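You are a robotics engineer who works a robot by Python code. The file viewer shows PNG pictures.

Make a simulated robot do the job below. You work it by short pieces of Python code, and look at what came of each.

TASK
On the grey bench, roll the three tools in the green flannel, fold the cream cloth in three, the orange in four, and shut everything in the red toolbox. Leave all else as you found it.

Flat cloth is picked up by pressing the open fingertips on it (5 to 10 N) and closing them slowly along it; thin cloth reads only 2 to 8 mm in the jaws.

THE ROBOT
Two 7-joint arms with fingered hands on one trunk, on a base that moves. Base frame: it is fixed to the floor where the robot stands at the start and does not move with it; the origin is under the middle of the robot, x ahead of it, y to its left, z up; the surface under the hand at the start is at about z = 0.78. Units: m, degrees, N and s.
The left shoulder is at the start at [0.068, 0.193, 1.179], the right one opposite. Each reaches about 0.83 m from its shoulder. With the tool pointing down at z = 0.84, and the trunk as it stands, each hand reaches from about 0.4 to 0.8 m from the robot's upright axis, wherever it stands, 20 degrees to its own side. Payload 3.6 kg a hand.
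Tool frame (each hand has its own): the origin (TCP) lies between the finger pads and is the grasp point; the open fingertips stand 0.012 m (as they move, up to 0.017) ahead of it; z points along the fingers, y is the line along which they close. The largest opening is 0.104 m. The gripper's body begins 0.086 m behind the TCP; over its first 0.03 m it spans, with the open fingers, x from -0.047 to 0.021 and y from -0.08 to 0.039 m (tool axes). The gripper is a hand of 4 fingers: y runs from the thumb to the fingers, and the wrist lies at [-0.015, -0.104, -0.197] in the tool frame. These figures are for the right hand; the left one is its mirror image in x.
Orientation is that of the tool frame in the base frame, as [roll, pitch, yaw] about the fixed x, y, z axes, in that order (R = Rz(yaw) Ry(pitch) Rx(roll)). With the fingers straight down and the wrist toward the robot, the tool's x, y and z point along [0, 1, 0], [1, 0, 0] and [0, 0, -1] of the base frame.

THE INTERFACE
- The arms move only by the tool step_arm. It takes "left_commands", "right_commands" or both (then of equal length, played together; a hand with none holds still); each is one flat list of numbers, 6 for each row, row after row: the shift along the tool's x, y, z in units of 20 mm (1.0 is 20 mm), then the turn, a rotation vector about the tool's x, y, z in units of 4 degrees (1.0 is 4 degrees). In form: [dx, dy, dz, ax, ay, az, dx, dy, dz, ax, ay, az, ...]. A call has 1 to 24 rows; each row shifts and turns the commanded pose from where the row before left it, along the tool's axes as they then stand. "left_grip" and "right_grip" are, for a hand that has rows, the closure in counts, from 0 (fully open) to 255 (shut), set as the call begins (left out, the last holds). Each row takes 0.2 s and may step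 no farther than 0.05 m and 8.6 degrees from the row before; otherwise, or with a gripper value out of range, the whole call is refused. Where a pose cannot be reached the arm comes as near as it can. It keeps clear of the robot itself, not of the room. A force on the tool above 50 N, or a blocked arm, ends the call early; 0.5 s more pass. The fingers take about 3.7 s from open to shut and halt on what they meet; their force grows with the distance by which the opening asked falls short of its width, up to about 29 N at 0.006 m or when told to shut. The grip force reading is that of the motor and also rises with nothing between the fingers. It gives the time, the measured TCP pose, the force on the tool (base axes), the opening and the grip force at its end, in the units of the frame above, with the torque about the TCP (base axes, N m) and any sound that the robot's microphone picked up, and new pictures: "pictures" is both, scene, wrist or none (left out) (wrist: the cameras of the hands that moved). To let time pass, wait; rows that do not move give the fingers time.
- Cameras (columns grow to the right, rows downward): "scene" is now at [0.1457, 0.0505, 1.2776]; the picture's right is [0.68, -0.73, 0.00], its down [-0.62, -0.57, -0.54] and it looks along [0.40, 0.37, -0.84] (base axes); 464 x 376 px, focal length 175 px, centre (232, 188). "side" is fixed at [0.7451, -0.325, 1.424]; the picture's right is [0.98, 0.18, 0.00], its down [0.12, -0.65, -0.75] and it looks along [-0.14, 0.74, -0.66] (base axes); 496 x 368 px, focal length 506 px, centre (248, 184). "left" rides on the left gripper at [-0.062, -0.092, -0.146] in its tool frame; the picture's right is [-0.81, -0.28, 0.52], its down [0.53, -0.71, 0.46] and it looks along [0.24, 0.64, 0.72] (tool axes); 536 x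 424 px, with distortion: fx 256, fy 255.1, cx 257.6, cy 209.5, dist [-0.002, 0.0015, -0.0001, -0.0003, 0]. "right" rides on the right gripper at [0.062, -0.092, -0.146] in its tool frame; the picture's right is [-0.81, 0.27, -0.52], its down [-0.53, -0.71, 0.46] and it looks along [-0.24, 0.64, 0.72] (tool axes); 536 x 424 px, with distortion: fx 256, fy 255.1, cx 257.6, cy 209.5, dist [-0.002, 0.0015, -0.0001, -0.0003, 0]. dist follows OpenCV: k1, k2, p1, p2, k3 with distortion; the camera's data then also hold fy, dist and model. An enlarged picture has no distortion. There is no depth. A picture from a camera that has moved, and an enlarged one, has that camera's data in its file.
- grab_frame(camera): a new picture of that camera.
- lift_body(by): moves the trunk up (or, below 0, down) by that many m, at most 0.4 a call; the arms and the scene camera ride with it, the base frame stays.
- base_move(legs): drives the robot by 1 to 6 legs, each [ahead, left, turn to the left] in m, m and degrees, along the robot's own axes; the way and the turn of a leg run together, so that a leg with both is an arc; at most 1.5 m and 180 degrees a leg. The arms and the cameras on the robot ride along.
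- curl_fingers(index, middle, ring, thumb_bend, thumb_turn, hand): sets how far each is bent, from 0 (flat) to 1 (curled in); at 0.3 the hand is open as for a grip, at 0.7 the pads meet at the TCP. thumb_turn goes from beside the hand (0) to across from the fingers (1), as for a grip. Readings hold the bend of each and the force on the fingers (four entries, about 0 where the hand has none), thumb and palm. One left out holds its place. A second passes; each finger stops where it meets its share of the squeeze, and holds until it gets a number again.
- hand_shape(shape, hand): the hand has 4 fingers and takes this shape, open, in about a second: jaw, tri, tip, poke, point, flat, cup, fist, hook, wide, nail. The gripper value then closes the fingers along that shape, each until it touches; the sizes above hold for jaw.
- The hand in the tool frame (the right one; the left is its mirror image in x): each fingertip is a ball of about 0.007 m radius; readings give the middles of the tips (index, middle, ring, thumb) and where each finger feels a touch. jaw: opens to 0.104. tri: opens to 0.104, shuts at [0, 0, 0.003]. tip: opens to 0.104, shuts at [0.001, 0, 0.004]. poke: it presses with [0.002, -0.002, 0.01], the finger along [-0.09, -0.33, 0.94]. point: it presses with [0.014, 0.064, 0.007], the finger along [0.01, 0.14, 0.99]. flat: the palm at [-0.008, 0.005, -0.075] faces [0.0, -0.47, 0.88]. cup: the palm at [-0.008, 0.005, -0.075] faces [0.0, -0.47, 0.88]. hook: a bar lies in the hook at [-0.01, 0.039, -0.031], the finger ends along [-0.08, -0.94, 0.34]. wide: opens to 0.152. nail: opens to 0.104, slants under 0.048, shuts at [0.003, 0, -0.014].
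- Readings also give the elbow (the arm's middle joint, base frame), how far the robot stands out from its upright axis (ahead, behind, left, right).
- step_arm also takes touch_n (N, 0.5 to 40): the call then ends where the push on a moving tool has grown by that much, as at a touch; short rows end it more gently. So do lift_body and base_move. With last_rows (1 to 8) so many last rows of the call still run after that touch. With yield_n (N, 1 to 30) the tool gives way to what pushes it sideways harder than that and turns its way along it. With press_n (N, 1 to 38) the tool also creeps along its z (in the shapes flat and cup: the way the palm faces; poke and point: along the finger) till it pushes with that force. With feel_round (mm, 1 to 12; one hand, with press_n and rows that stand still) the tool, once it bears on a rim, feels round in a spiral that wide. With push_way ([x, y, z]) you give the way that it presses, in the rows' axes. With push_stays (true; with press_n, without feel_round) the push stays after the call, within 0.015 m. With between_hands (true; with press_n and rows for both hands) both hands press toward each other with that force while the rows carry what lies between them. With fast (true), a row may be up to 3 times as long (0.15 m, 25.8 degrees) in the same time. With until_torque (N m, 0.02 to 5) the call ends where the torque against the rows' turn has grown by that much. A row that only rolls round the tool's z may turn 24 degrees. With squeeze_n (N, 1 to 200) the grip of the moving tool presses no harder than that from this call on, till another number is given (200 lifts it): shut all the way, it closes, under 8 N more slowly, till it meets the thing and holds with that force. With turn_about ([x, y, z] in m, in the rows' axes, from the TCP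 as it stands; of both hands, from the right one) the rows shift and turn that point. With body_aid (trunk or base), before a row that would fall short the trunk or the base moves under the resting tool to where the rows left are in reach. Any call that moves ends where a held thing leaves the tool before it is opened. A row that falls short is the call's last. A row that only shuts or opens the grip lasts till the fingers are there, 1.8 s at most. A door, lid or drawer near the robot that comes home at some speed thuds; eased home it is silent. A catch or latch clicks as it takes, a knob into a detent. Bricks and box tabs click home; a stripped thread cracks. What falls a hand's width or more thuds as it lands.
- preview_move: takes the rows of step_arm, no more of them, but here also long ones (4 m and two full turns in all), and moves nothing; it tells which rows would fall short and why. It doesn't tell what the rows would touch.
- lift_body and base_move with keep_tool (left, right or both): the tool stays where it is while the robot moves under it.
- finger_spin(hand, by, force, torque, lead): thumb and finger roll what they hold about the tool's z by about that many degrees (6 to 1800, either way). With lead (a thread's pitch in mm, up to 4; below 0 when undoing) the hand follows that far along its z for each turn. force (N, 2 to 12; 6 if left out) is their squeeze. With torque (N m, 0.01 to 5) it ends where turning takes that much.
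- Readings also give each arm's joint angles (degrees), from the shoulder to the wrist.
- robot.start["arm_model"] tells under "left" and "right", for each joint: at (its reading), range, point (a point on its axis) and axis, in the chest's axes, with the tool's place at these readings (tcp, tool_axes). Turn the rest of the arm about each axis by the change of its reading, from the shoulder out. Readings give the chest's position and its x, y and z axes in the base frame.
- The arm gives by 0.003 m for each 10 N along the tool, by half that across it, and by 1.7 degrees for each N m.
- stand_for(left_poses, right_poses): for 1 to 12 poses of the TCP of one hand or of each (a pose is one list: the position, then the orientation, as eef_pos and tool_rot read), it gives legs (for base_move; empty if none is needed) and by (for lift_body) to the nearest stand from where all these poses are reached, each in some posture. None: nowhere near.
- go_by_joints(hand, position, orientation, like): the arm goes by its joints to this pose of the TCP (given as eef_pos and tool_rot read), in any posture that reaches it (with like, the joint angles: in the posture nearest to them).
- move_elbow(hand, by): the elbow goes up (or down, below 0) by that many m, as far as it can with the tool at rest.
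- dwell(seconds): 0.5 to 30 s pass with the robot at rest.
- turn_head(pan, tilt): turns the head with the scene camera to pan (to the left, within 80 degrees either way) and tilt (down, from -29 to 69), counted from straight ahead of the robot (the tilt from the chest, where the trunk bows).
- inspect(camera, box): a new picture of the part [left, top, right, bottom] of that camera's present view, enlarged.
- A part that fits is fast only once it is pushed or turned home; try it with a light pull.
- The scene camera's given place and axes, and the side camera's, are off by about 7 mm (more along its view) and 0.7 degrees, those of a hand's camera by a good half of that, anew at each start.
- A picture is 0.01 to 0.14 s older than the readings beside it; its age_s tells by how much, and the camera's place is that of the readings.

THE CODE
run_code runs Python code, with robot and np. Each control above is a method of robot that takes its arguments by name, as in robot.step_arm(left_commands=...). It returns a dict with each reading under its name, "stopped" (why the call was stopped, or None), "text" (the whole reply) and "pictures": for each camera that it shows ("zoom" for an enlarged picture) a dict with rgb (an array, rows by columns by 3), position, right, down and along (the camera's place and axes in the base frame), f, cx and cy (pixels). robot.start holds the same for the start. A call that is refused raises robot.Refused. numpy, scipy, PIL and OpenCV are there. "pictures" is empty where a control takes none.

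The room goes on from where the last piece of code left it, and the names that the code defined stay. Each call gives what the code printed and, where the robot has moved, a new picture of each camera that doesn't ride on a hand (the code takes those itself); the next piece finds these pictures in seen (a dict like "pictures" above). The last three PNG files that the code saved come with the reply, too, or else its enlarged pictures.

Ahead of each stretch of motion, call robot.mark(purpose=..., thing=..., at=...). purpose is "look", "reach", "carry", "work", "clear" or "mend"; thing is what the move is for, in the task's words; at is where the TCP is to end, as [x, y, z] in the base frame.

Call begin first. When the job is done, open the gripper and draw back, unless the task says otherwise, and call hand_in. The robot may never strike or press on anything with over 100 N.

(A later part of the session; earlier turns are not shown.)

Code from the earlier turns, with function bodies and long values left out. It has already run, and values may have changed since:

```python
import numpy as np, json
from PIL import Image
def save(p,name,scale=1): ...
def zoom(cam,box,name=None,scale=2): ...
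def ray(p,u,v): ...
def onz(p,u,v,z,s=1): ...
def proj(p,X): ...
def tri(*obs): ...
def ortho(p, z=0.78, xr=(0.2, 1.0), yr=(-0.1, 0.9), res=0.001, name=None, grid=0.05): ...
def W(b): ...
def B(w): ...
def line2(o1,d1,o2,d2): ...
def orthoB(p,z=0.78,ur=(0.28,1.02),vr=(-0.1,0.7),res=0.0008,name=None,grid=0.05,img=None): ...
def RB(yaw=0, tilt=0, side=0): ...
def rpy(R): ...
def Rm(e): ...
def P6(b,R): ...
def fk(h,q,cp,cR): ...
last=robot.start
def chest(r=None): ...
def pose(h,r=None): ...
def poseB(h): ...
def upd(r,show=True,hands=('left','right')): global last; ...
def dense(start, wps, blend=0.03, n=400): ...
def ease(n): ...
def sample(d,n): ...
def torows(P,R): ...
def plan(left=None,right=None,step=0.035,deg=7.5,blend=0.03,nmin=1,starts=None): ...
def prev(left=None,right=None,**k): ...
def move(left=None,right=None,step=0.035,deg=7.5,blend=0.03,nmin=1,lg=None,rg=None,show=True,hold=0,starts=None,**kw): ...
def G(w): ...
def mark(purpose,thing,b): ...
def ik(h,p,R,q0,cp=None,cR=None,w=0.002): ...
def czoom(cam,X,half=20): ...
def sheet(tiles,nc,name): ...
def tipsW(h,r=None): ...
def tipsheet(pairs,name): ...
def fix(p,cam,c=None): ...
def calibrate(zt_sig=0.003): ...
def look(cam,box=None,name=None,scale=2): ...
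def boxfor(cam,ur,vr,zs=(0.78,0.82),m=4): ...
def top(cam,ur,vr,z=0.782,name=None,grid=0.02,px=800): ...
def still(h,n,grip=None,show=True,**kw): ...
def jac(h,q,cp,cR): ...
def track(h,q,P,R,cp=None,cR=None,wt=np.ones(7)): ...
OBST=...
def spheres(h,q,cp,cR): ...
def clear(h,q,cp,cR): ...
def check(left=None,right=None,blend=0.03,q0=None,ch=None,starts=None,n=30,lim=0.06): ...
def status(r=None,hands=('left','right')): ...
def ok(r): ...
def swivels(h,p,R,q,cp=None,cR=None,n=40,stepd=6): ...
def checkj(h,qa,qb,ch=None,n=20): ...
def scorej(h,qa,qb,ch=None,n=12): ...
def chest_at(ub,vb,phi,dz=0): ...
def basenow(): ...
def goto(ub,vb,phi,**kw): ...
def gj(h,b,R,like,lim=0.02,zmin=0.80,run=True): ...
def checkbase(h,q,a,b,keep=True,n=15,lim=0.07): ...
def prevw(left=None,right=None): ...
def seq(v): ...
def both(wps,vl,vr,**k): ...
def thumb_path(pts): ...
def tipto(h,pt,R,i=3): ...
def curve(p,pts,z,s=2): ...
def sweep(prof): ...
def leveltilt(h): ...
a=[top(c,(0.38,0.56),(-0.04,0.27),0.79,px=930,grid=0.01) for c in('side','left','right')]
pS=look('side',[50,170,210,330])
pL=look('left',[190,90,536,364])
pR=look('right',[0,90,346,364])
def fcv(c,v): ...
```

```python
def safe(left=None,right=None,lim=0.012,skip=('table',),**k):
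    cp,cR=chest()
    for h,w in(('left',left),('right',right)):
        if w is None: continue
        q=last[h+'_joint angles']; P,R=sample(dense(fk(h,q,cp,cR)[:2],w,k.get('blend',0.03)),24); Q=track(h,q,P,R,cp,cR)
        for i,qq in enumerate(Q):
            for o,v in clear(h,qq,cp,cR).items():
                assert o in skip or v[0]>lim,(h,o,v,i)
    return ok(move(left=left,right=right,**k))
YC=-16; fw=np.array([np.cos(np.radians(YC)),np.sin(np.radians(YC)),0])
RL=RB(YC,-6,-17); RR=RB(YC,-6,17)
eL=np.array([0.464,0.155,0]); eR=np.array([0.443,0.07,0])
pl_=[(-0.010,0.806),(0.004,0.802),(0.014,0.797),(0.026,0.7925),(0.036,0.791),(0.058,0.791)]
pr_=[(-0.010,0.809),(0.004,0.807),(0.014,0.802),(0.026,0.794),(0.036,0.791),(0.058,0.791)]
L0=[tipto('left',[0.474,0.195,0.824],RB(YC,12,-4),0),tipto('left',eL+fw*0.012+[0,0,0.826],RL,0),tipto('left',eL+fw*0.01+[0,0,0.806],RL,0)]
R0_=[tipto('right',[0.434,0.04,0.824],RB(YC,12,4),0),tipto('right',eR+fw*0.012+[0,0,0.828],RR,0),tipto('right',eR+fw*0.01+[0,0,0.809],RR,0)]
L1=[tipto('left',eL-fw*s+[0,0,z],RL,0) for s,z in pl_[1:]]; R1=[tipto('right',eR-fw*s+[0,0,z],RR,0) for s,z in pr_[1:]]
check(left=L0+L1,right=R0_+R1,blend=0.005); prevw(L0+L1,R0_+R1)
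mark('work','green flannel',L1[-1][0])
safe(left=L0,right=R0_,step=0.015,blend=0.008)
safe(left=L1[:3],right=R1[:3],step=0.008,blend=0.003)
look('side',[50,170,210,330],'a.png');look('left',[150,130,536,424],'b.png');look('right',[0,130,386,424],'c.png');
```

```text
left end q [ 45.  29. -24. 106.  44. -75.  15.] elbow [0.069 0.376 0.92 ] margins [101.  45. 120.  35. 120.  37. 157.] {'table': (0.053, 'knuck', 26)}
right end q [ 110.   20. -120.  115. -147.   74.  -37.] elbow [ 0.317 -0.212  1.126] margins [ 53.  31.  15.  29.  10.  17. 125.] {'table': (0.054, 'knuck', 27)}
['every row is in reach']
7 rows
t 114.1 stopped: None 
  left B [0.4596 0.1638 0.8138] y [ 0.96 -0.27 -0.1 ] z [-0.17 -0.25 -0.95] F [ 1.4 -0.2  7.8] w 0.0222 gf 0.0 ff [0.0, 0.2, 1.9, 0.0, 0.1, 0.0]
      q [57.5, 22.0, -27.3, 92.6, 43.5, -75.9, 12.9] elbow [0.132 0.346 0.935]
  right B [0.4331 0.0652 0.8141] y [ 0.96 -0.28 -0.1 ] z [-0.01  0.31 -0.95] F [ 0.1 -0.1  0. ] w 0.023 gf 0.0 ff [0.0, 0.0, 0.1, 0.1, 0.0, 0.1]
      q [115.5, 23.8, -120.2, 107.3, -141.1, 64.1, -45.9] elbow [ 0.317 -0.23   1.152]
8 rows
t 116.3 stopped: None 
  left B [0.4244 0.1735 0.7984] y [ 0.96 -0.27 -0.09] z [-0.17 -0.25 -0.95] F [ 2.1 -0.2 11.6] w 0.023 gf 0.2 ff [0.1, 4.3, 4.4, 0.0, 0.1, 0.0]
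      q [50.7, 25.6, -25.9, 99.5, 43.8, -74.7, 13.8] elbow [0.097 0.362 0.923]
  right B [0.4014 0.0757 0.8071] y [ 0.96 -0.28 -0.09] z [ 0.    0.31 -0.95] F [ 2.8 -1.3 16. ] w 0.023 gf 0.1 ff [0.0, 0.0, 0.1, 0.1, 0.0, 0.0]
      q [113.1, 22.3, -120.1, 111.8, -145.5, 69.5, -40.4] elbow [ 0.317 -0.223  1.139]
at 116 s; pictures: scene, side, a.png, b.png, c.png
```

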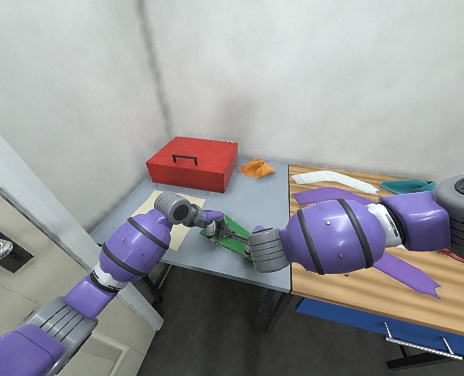

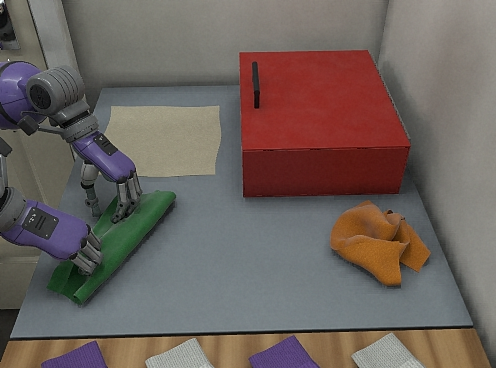

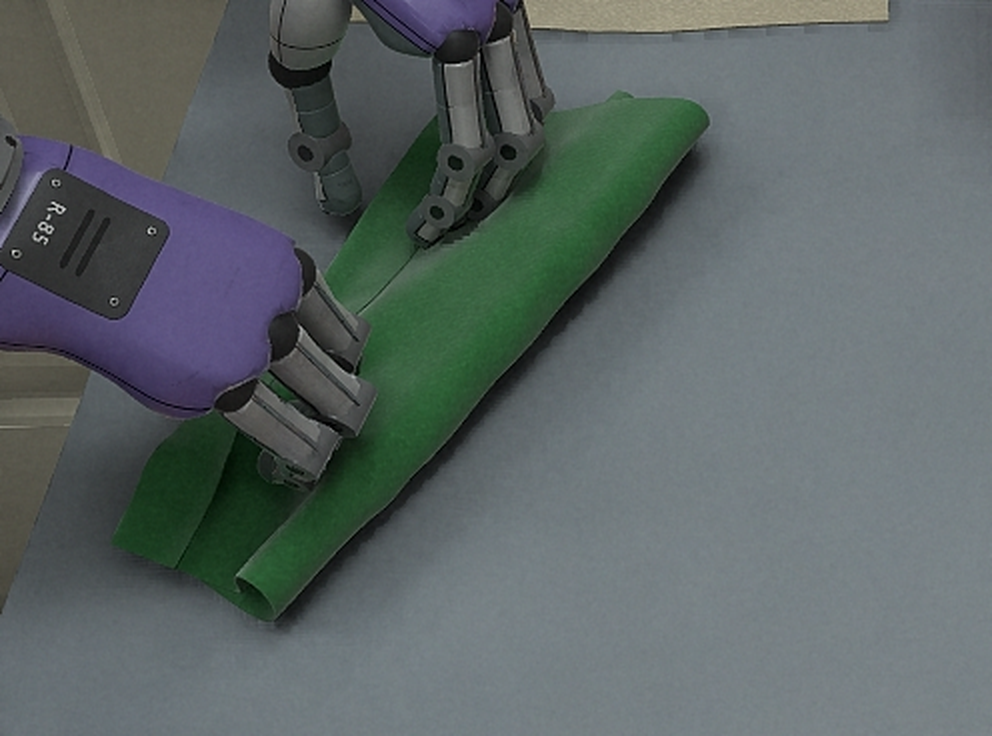

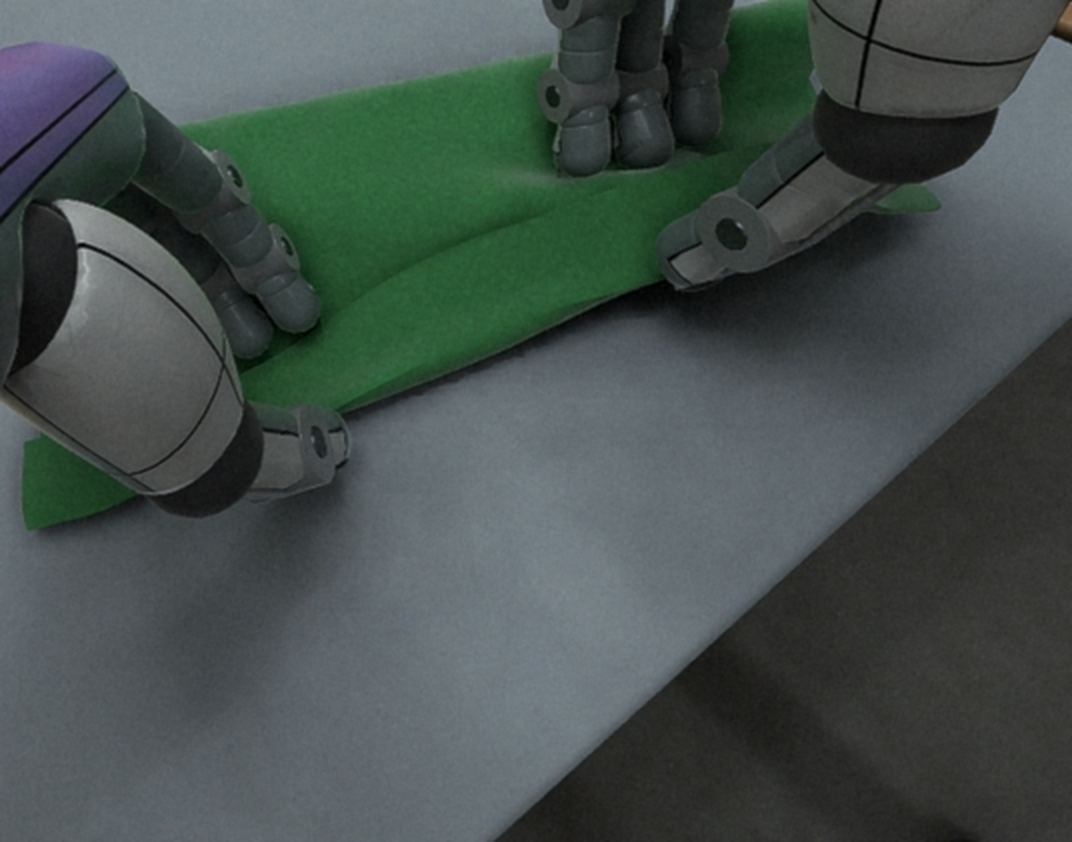

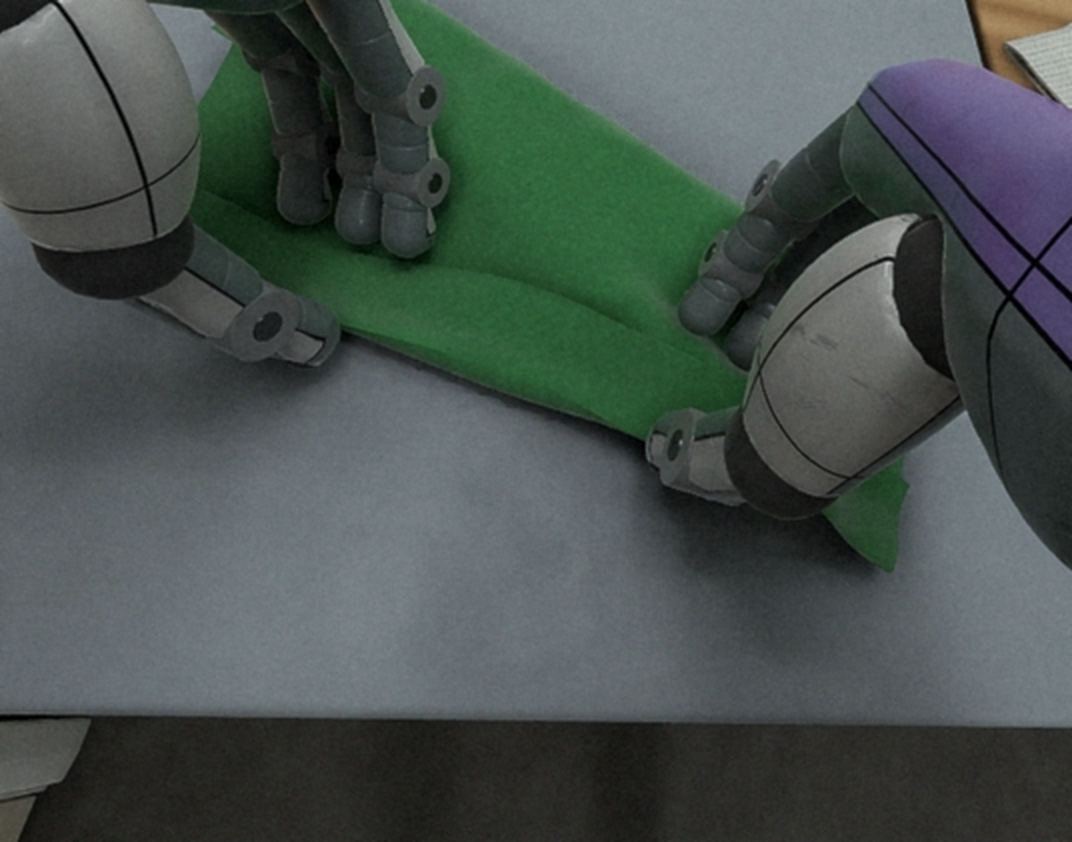

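```python
status()
print(B(tipsW('left')),B(tipsW('right')))
a=[top(c,(0.34,0.58),(-0.04,0.28),0.79,px=900,grid=0.02) for c in('side','left')]
Image.fromarray(np.vstack(a)).save('a.png')
look('side',[40,255,120,315],'b.png');look('scene',[185,195,295,275],'c.png');
```

```text
t 116.3 stopped: None 
  left B [0.4244 0.1735 0.7984] y [ 0.96 -0.27 -0.09] z [-0.17 -0.25 -0.95] F [ 2.1 -0.2 11.6] w 0.023 gf 0.2 ff [0.1, 4.3, 4.4, 0.0, 0.1, 0.0]
      q [50.7, 25.6, -25.9, 99.5, 43.8, -74.7, 13.8] elbow [0.097 0.362 0.923]
  right B [0.4014 0.0757 0.8071] y [ 0.96 -0.28 -0.09] z [ 0.    0.31 -0.95] F [ 2.8 -1.3 16. ] w 0.023 gf 0.1 ff [0.0, 0.0, 0.1, 0.1, 0.0, 0.0]
      q [113.1, 22.3, -120.1, 111.8, -145.5, 69.5, -40.4] elbow [ 0.317 -0.223  1.139]
[[0.4399 0.1618 0.795 ]
 [0.4457 0.177  0.7886]
 [0.45   0.1938 0.7877]
 [0.4056 0.1782 0.7965]] [[0.4208 0.0776 0.8023]
 [0.4129 0.0618 0.8008]
 [0.4103 0.0458 0.7973]
 [0.3838 0.082  0.8058]]
at 116 s; pictures: a.png, b.png, c.png
```

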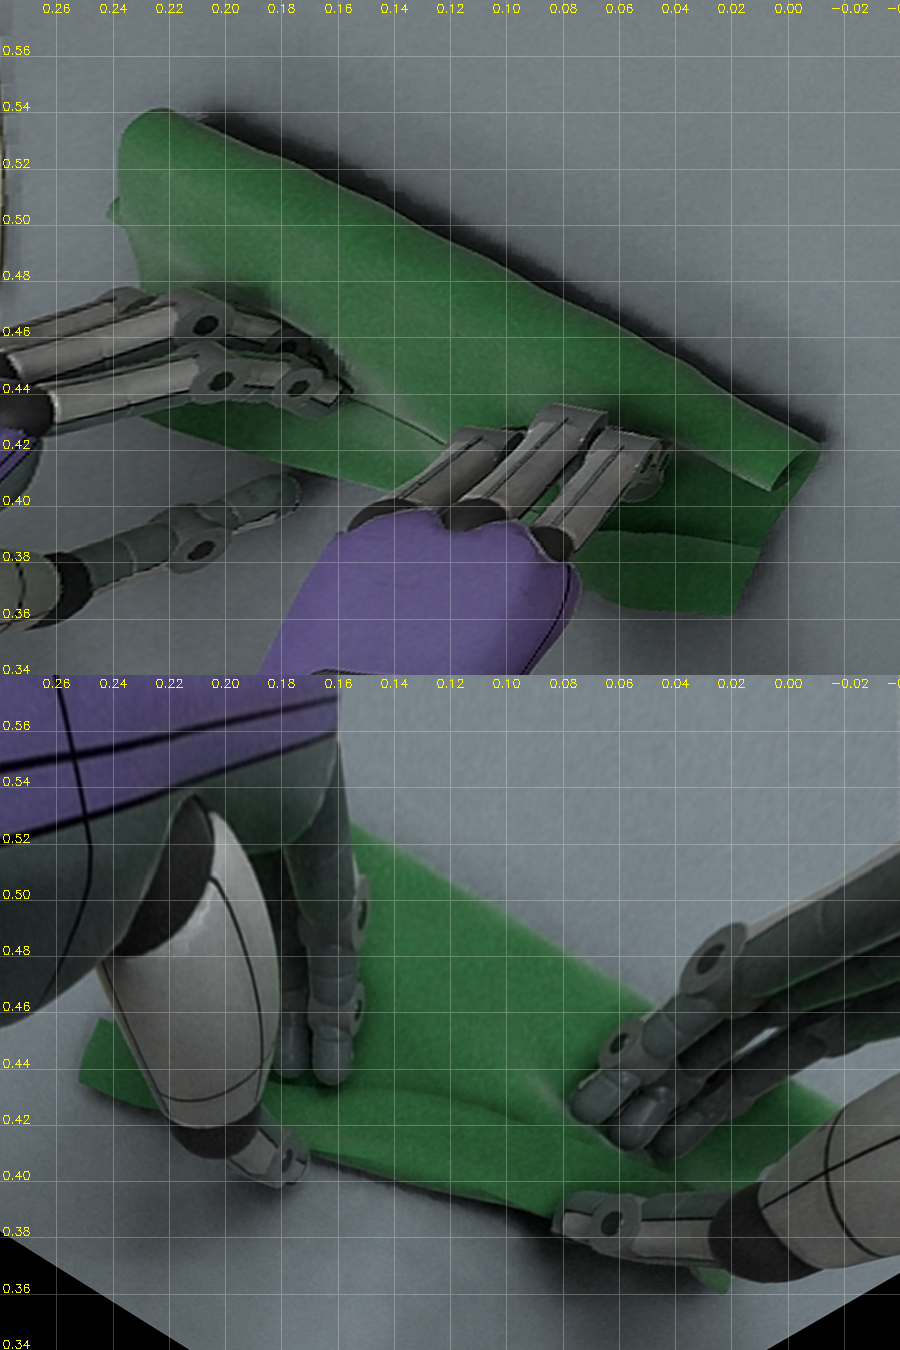

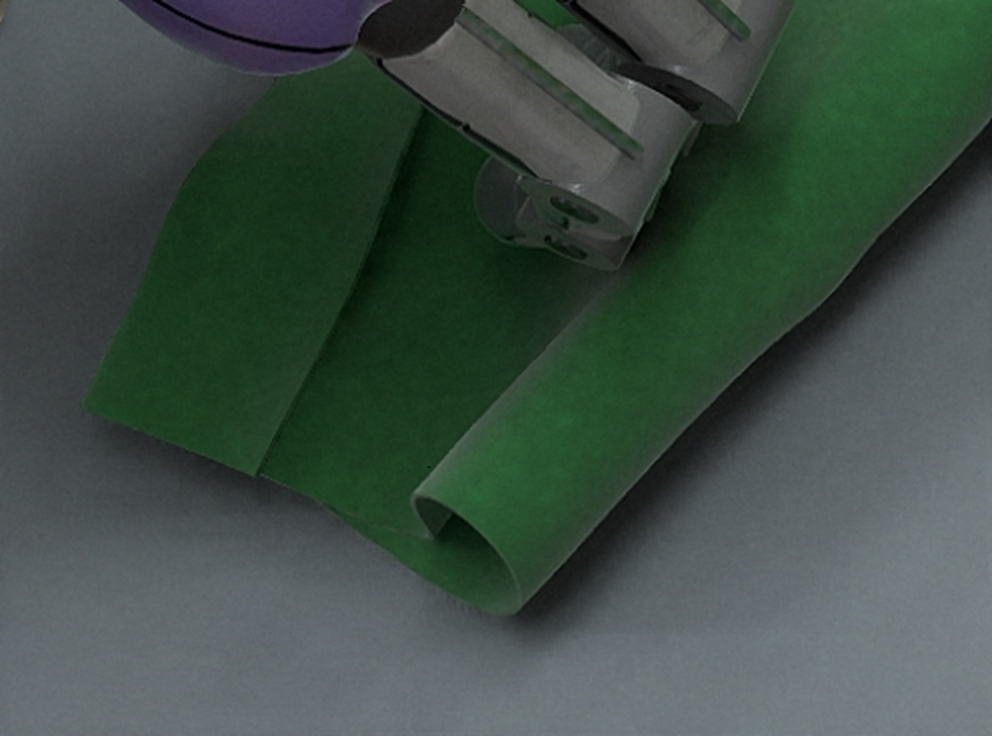

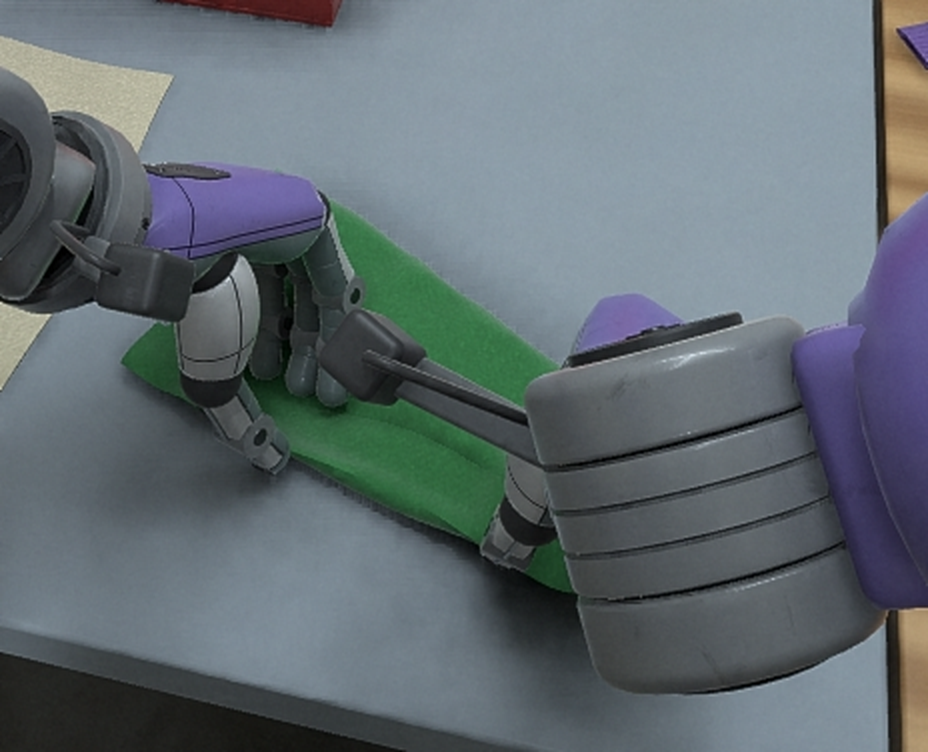

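```python
mark('clear','green flannel',[0.44,0.23,0.88])
pl0=poseB('left')[0]; pr0=poseB('right')[0]
L=[(pl0+[0,0,0.03],RL),([0.45,0.235,0.885],RB(-16,0,-5))]
Rr=[(pr0+[0,0,0.03],RR),([0.43,0.06,0.875],RB(-24,0,3))]
check(left=L,right=Rr); prevw(L,Rr)
safe(left=L,right=Rr,step=0.02,blend=0.012,rg=G(0.06))
look('side',[30,170,200,320],'a.png');look('left',[190,60,536,334],'b.png');look('right',[0,60,386,364],'c.png');
```

```text
left end q [ 58.  32. -24. 107.  43. -82.  13.] elbow [0.116 0.397 0.958] margins [112.  49. 121.  37. 119.  33. 156.] {'lever': (0.032, 'upper', 29), 'table': (0.057, 'knuck', 0)}
right end q [ 123.   15. -117.  106. -124.   84.  -49.] elbow [ 0.323 -0.182  1.196] margins [ 47.  38.  27.  30.  18.  31. 123.] {}
['every row is in reach']
8 rows
t 118.6 stopped: None 
  left B [0.4495 0.2357 0.8781] y [ 0.96 -0.27 -0.02] z [-0.04 -0.09 -1.  ] F [-0.6 -0.1  0.2] w 0.0234 gf 0.0 ff [0.0, 0.1, 0.1, 0.0, 0.0, 0.1]
      q [57.9, 32.0, -23.9, 106.0, 42.9, -81.8, 12.3] elbow [0.117 0.397 0.958]
  right B [0.429  0.0599 0.8666] y [ 0.92 -0.4  -0.02] z [ 0.    0.05 -1.  ] F [-0.1  0.1  0.1] w 0.0605 gf 0.0 ff [0.1, 0.0, 0.0, 0.1, 0.1, 0.0]
      q [122.9, 14.7, -117.4, 105.6, -123.9, 82.7, -49.7] elbow [ 0.325 -0.18   1.194]
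at 119 s; pictures: scene, side, a.png, b.png, c.png
```

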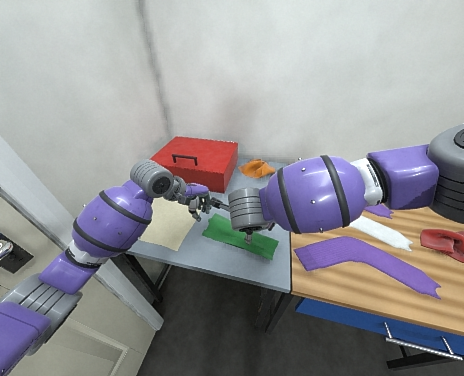

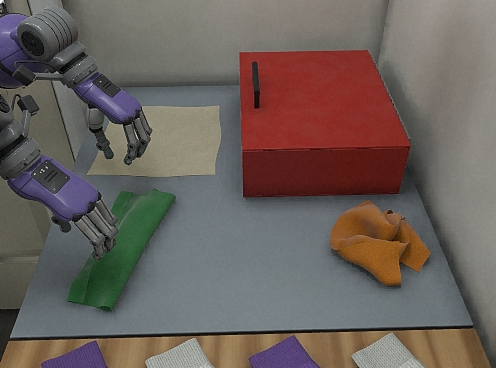

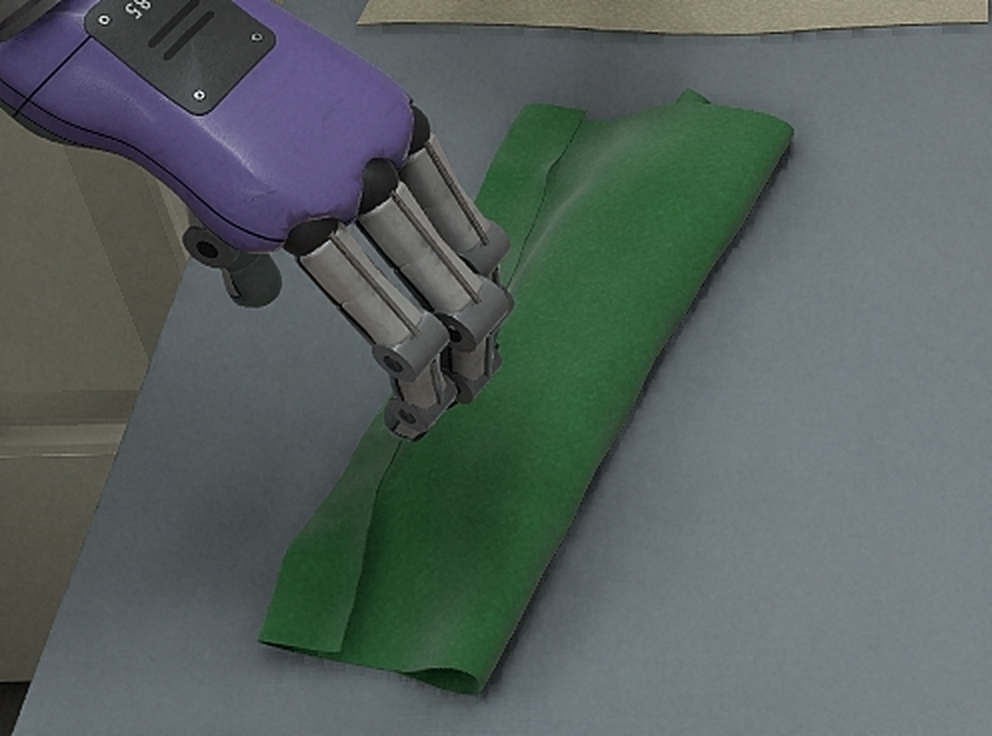

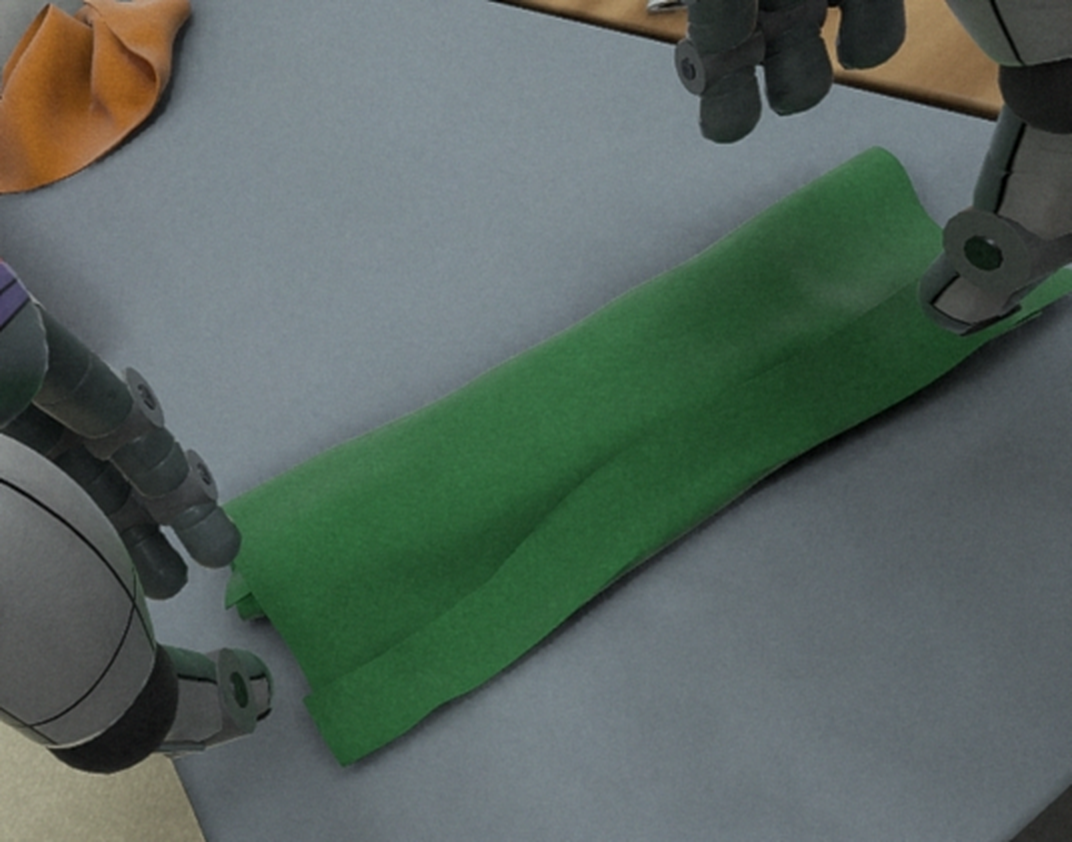

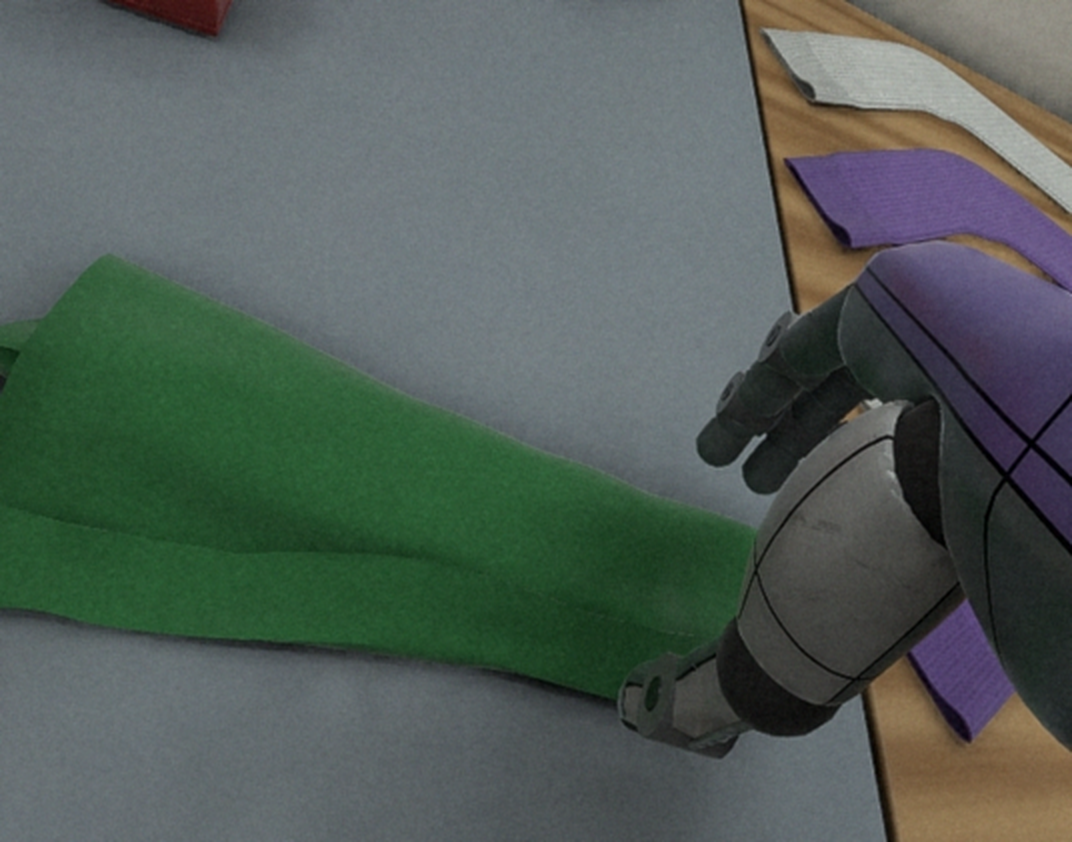

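```python
a=[top(c,(0.37,0.56),(-0.04,0.28),0.79,px=960,grid=0.01) for c in('side','left')]
Image.fromarray(np.vstack(a)).save('a.png')
a=[top(c,(0.37,0.56),(-0.04,0.28),0.79,px=960,grid=0.01) for c in('right','scene')]
Image.fromarray(np.vstack(a)).save('b.png')
look('left',[230,210,340,300],'c.png');
```

```text
at 119 s; pictures: a.png, b.png, c.png
```

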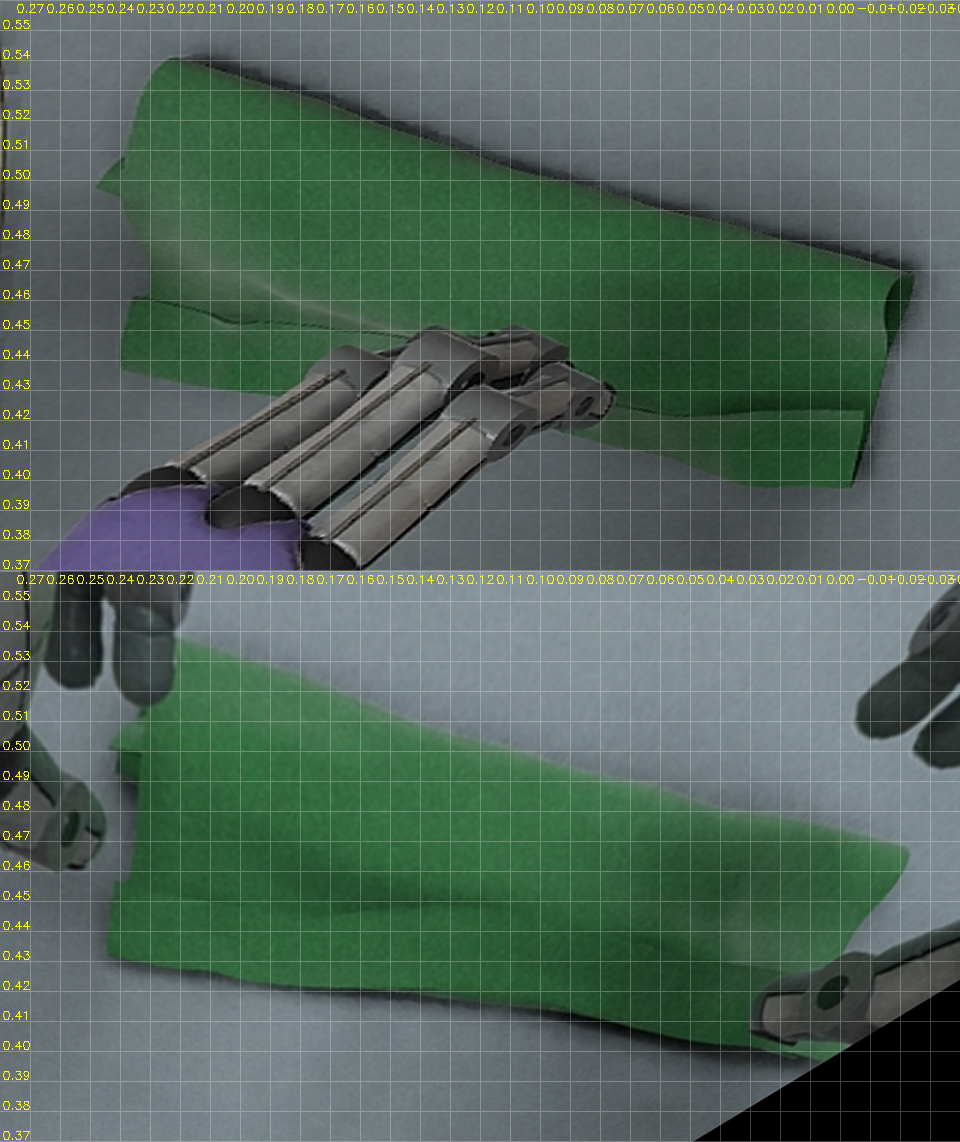

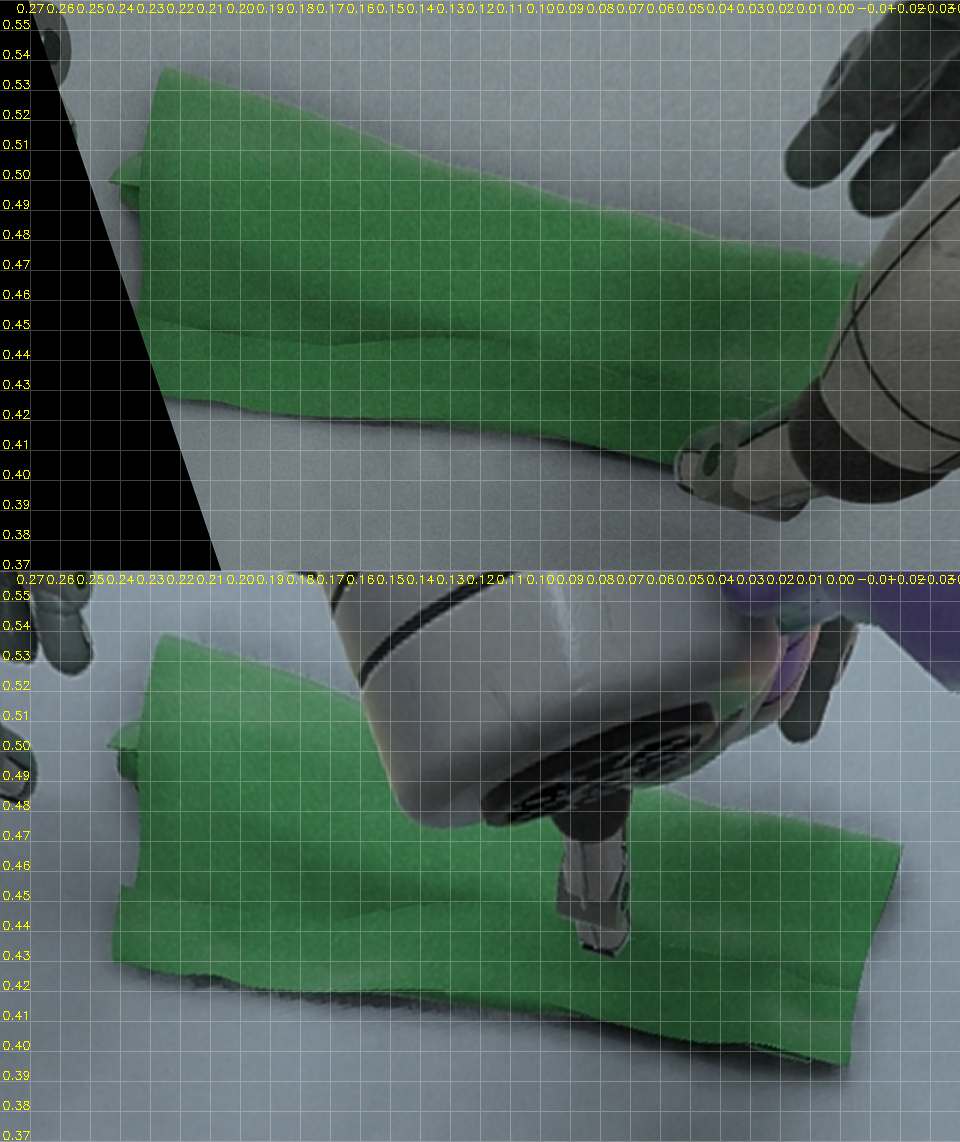

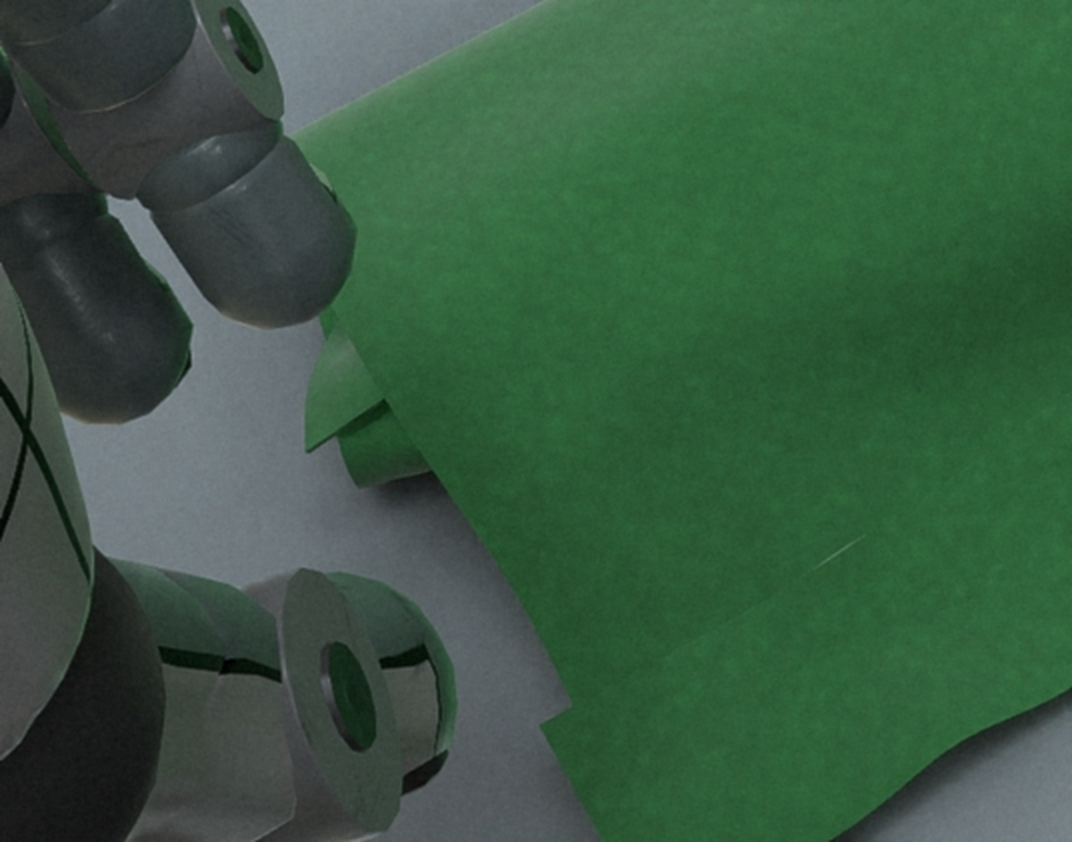

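```python
RG=RB(YC,0)
Rr=[([0.485,0.128,0.85],RB(-18)),([0.496,0.1405,0.822],RG),([0.4955,0.141,0.814],RG)]
L=[([0.50,0.29,0.92],RB(5,0)),([0.54,0.33,0.95],RB(15,5))]
check(left=L,right=Rr); prevw(L+[L[-1]],Rr)
mark('reach','green flannel roll',[0.491,0.142,0.794])
safe(left=L,right=Rr,step=0.025,blend=0.012)
print(B(tipsW('right')))
look('side',[70,170,200,280],'a.png');look('right',[60,130,386,400],'b.png');look('scene',[195,195,275,255],'c.png');
```

```text
left end q [ 73.  28. -24.  93.  22. -87.  30.] elbow [0.175 0.385 0.999] margins [ 97.  51. 122.  38. 121.  26. 142.] {'lever': (0.033, 'upper', 0)}
right end q [ 114.   -2. -118.   72. -124.   71.  -68.] elbow [ 0.317 -0.091  1.144] margins [ 47.  21.  29.  38.  40.  32. 104.] {}
['every row is in reach']
10 rows
t 121.1 stopped: None 
  left B [0.5399 0.3306 0.9498] y [0.96 0.26 0.09] z [ 0.08  0.02 -1.  ] F [-0.2 -0.1  0.4] w 0.0234 gf 0.0 ff [0.1, 0.0, 0.1, 0.0, 0.0, 0.1]
      q [72.5, 28.3, -23.7, 92.7, 21.7, -87.0, 29.6] elbow [0.175 0.384 0.999]
  right B [0.4951 0.1414 0.8143] y [ 0.96 -0.27  0.  ] z [ 0. -0. -1.] F [0.  0.1 0.2] w 0.0605 gf 0.1 ff [0.1, 0.1, 0.0, 0.1, 0.1, 0.0]
      q [113.7, -1.8, -118.2, 72.5, -124.1, 71.3, -68.2] elbow [ 0.316 -0.091  1.144]
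[[0.5316 0.138  0.8103]
 [0.5276 0.1208 0.8104]
 [0.525  0.1049 0.815 ]
 [0.4587 0.1526 0.8119]]
at 121 s; pictures: scene, side, a.png, b.png, c.png
```

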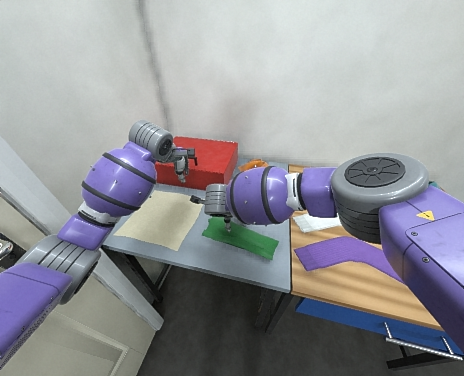

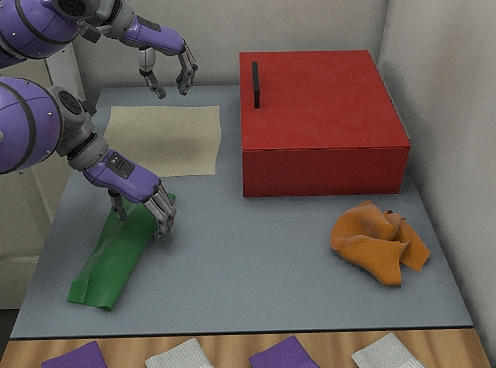

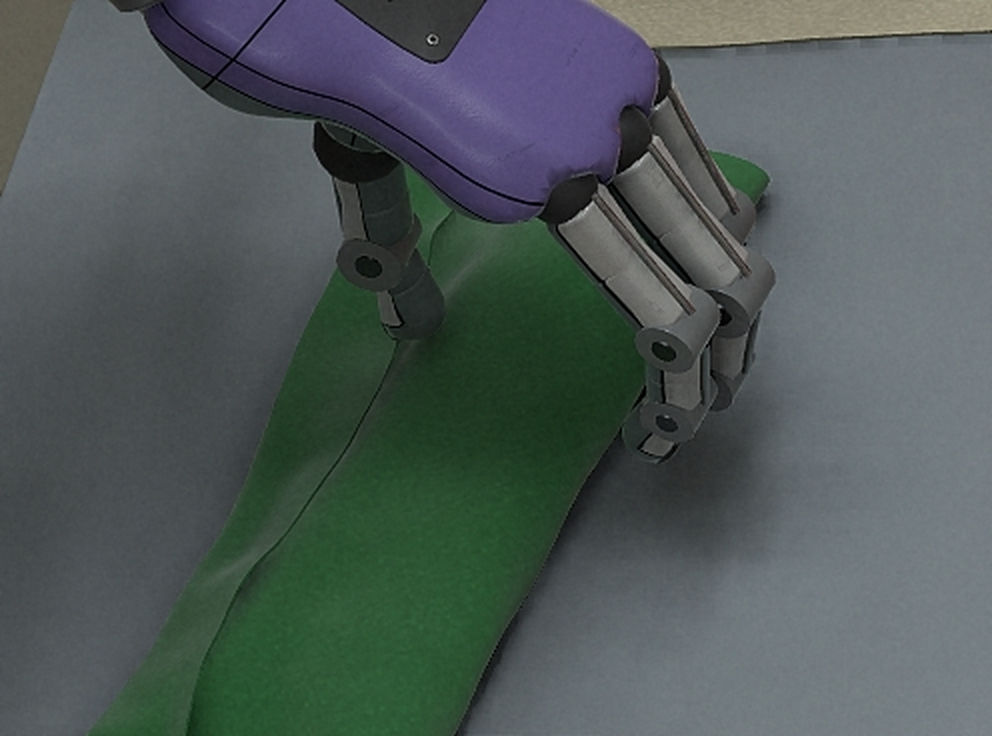

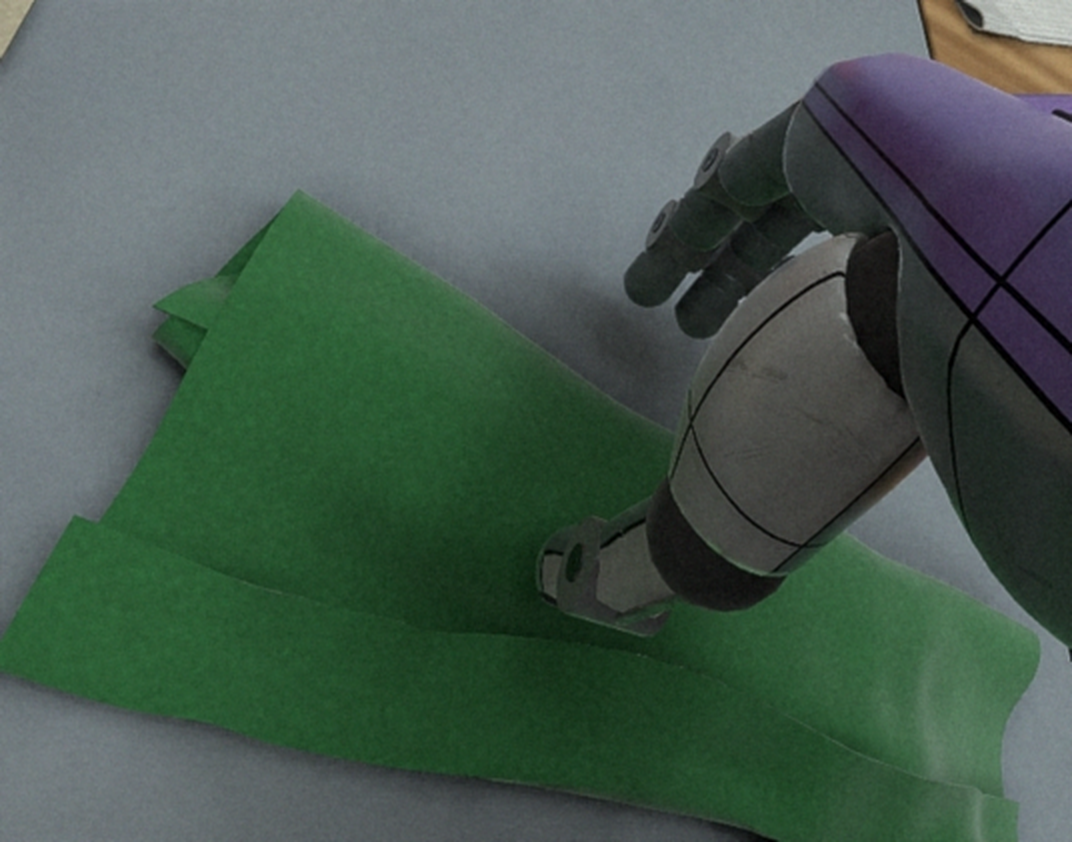

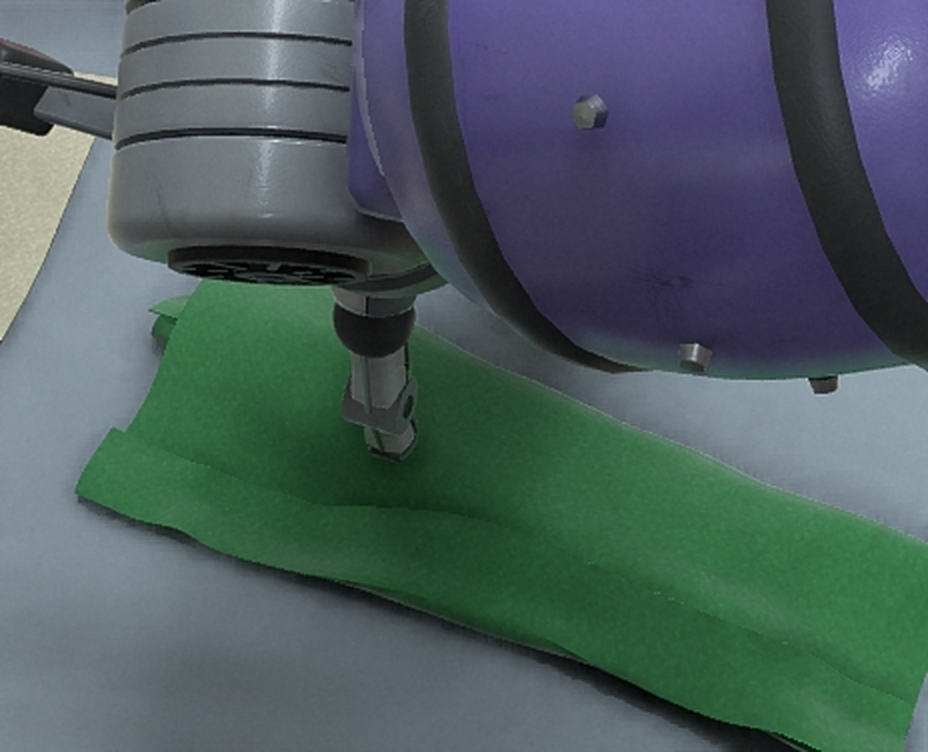

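```python
status()
print(OBST)
p=look('side',None,'a_side.png') if False else None
```

```text
t 121.1 stopped: None 
  left B [0.5399 0.3306 0.9498] y [0.96 0.26 0.09] z [ 0.08  0.02 -1.  ] F [-0.2 -0.1  0.4] w 0.0234 gf 0.0 ff [0.1, 0.0, 0.1, 0.0, 0.0, 0.1]
      q [72.5, 28.3, -23.7, 92.7, 21.7, -87.0, 29.6] elbow [0.175 0.384 0.999]
  right B [0.4951 0.1414 0.8143] y [ 0.96 -0.27  0.  ] z [ 0. -0. -1.] F [0.  0.1 0.2] w 0.0605 gf 0.1 ff [0.1, 0.1, 0.0, 0.1, 0.1, 0.0]
      q [113.7, -1.8, -118.2, 72.5, -124.1, 71.3, -68.2] elbow [ 0.316 -0.091  1.144]
{'door': ([-1, 0.54, 0], [0.245, 0.7, 2]), 'frame': ([0.24, 0.528, 0], [0.305, 0.7, 2]), 'lever': ([0.03, 0.48, 0.97], [0.2, 0.6, 1.04]), 'wallL': ([-1, 0.648, 0], [1.2, 0.9, 2]), 'wallB': ([0.998, -2, 0], [1.2, 0.9, 2]), 'box': ([0.663, 0.226, 0.7], [0.956, 0.59, 0.895]), 'table': ([0.325, -2, 0.7], [1.0, 0.65, 0.78])}
at 121 s; pictures: none, as the robot has not moved
```

```python
ps=look('side',None,'a_side.png')
pr=look('right',None,'a_right.png')
pc=look('scene',None,'a_scene.png')
```

```text
at 121 s; pictures: a_side.png, a_right.png, a_scene.png
```

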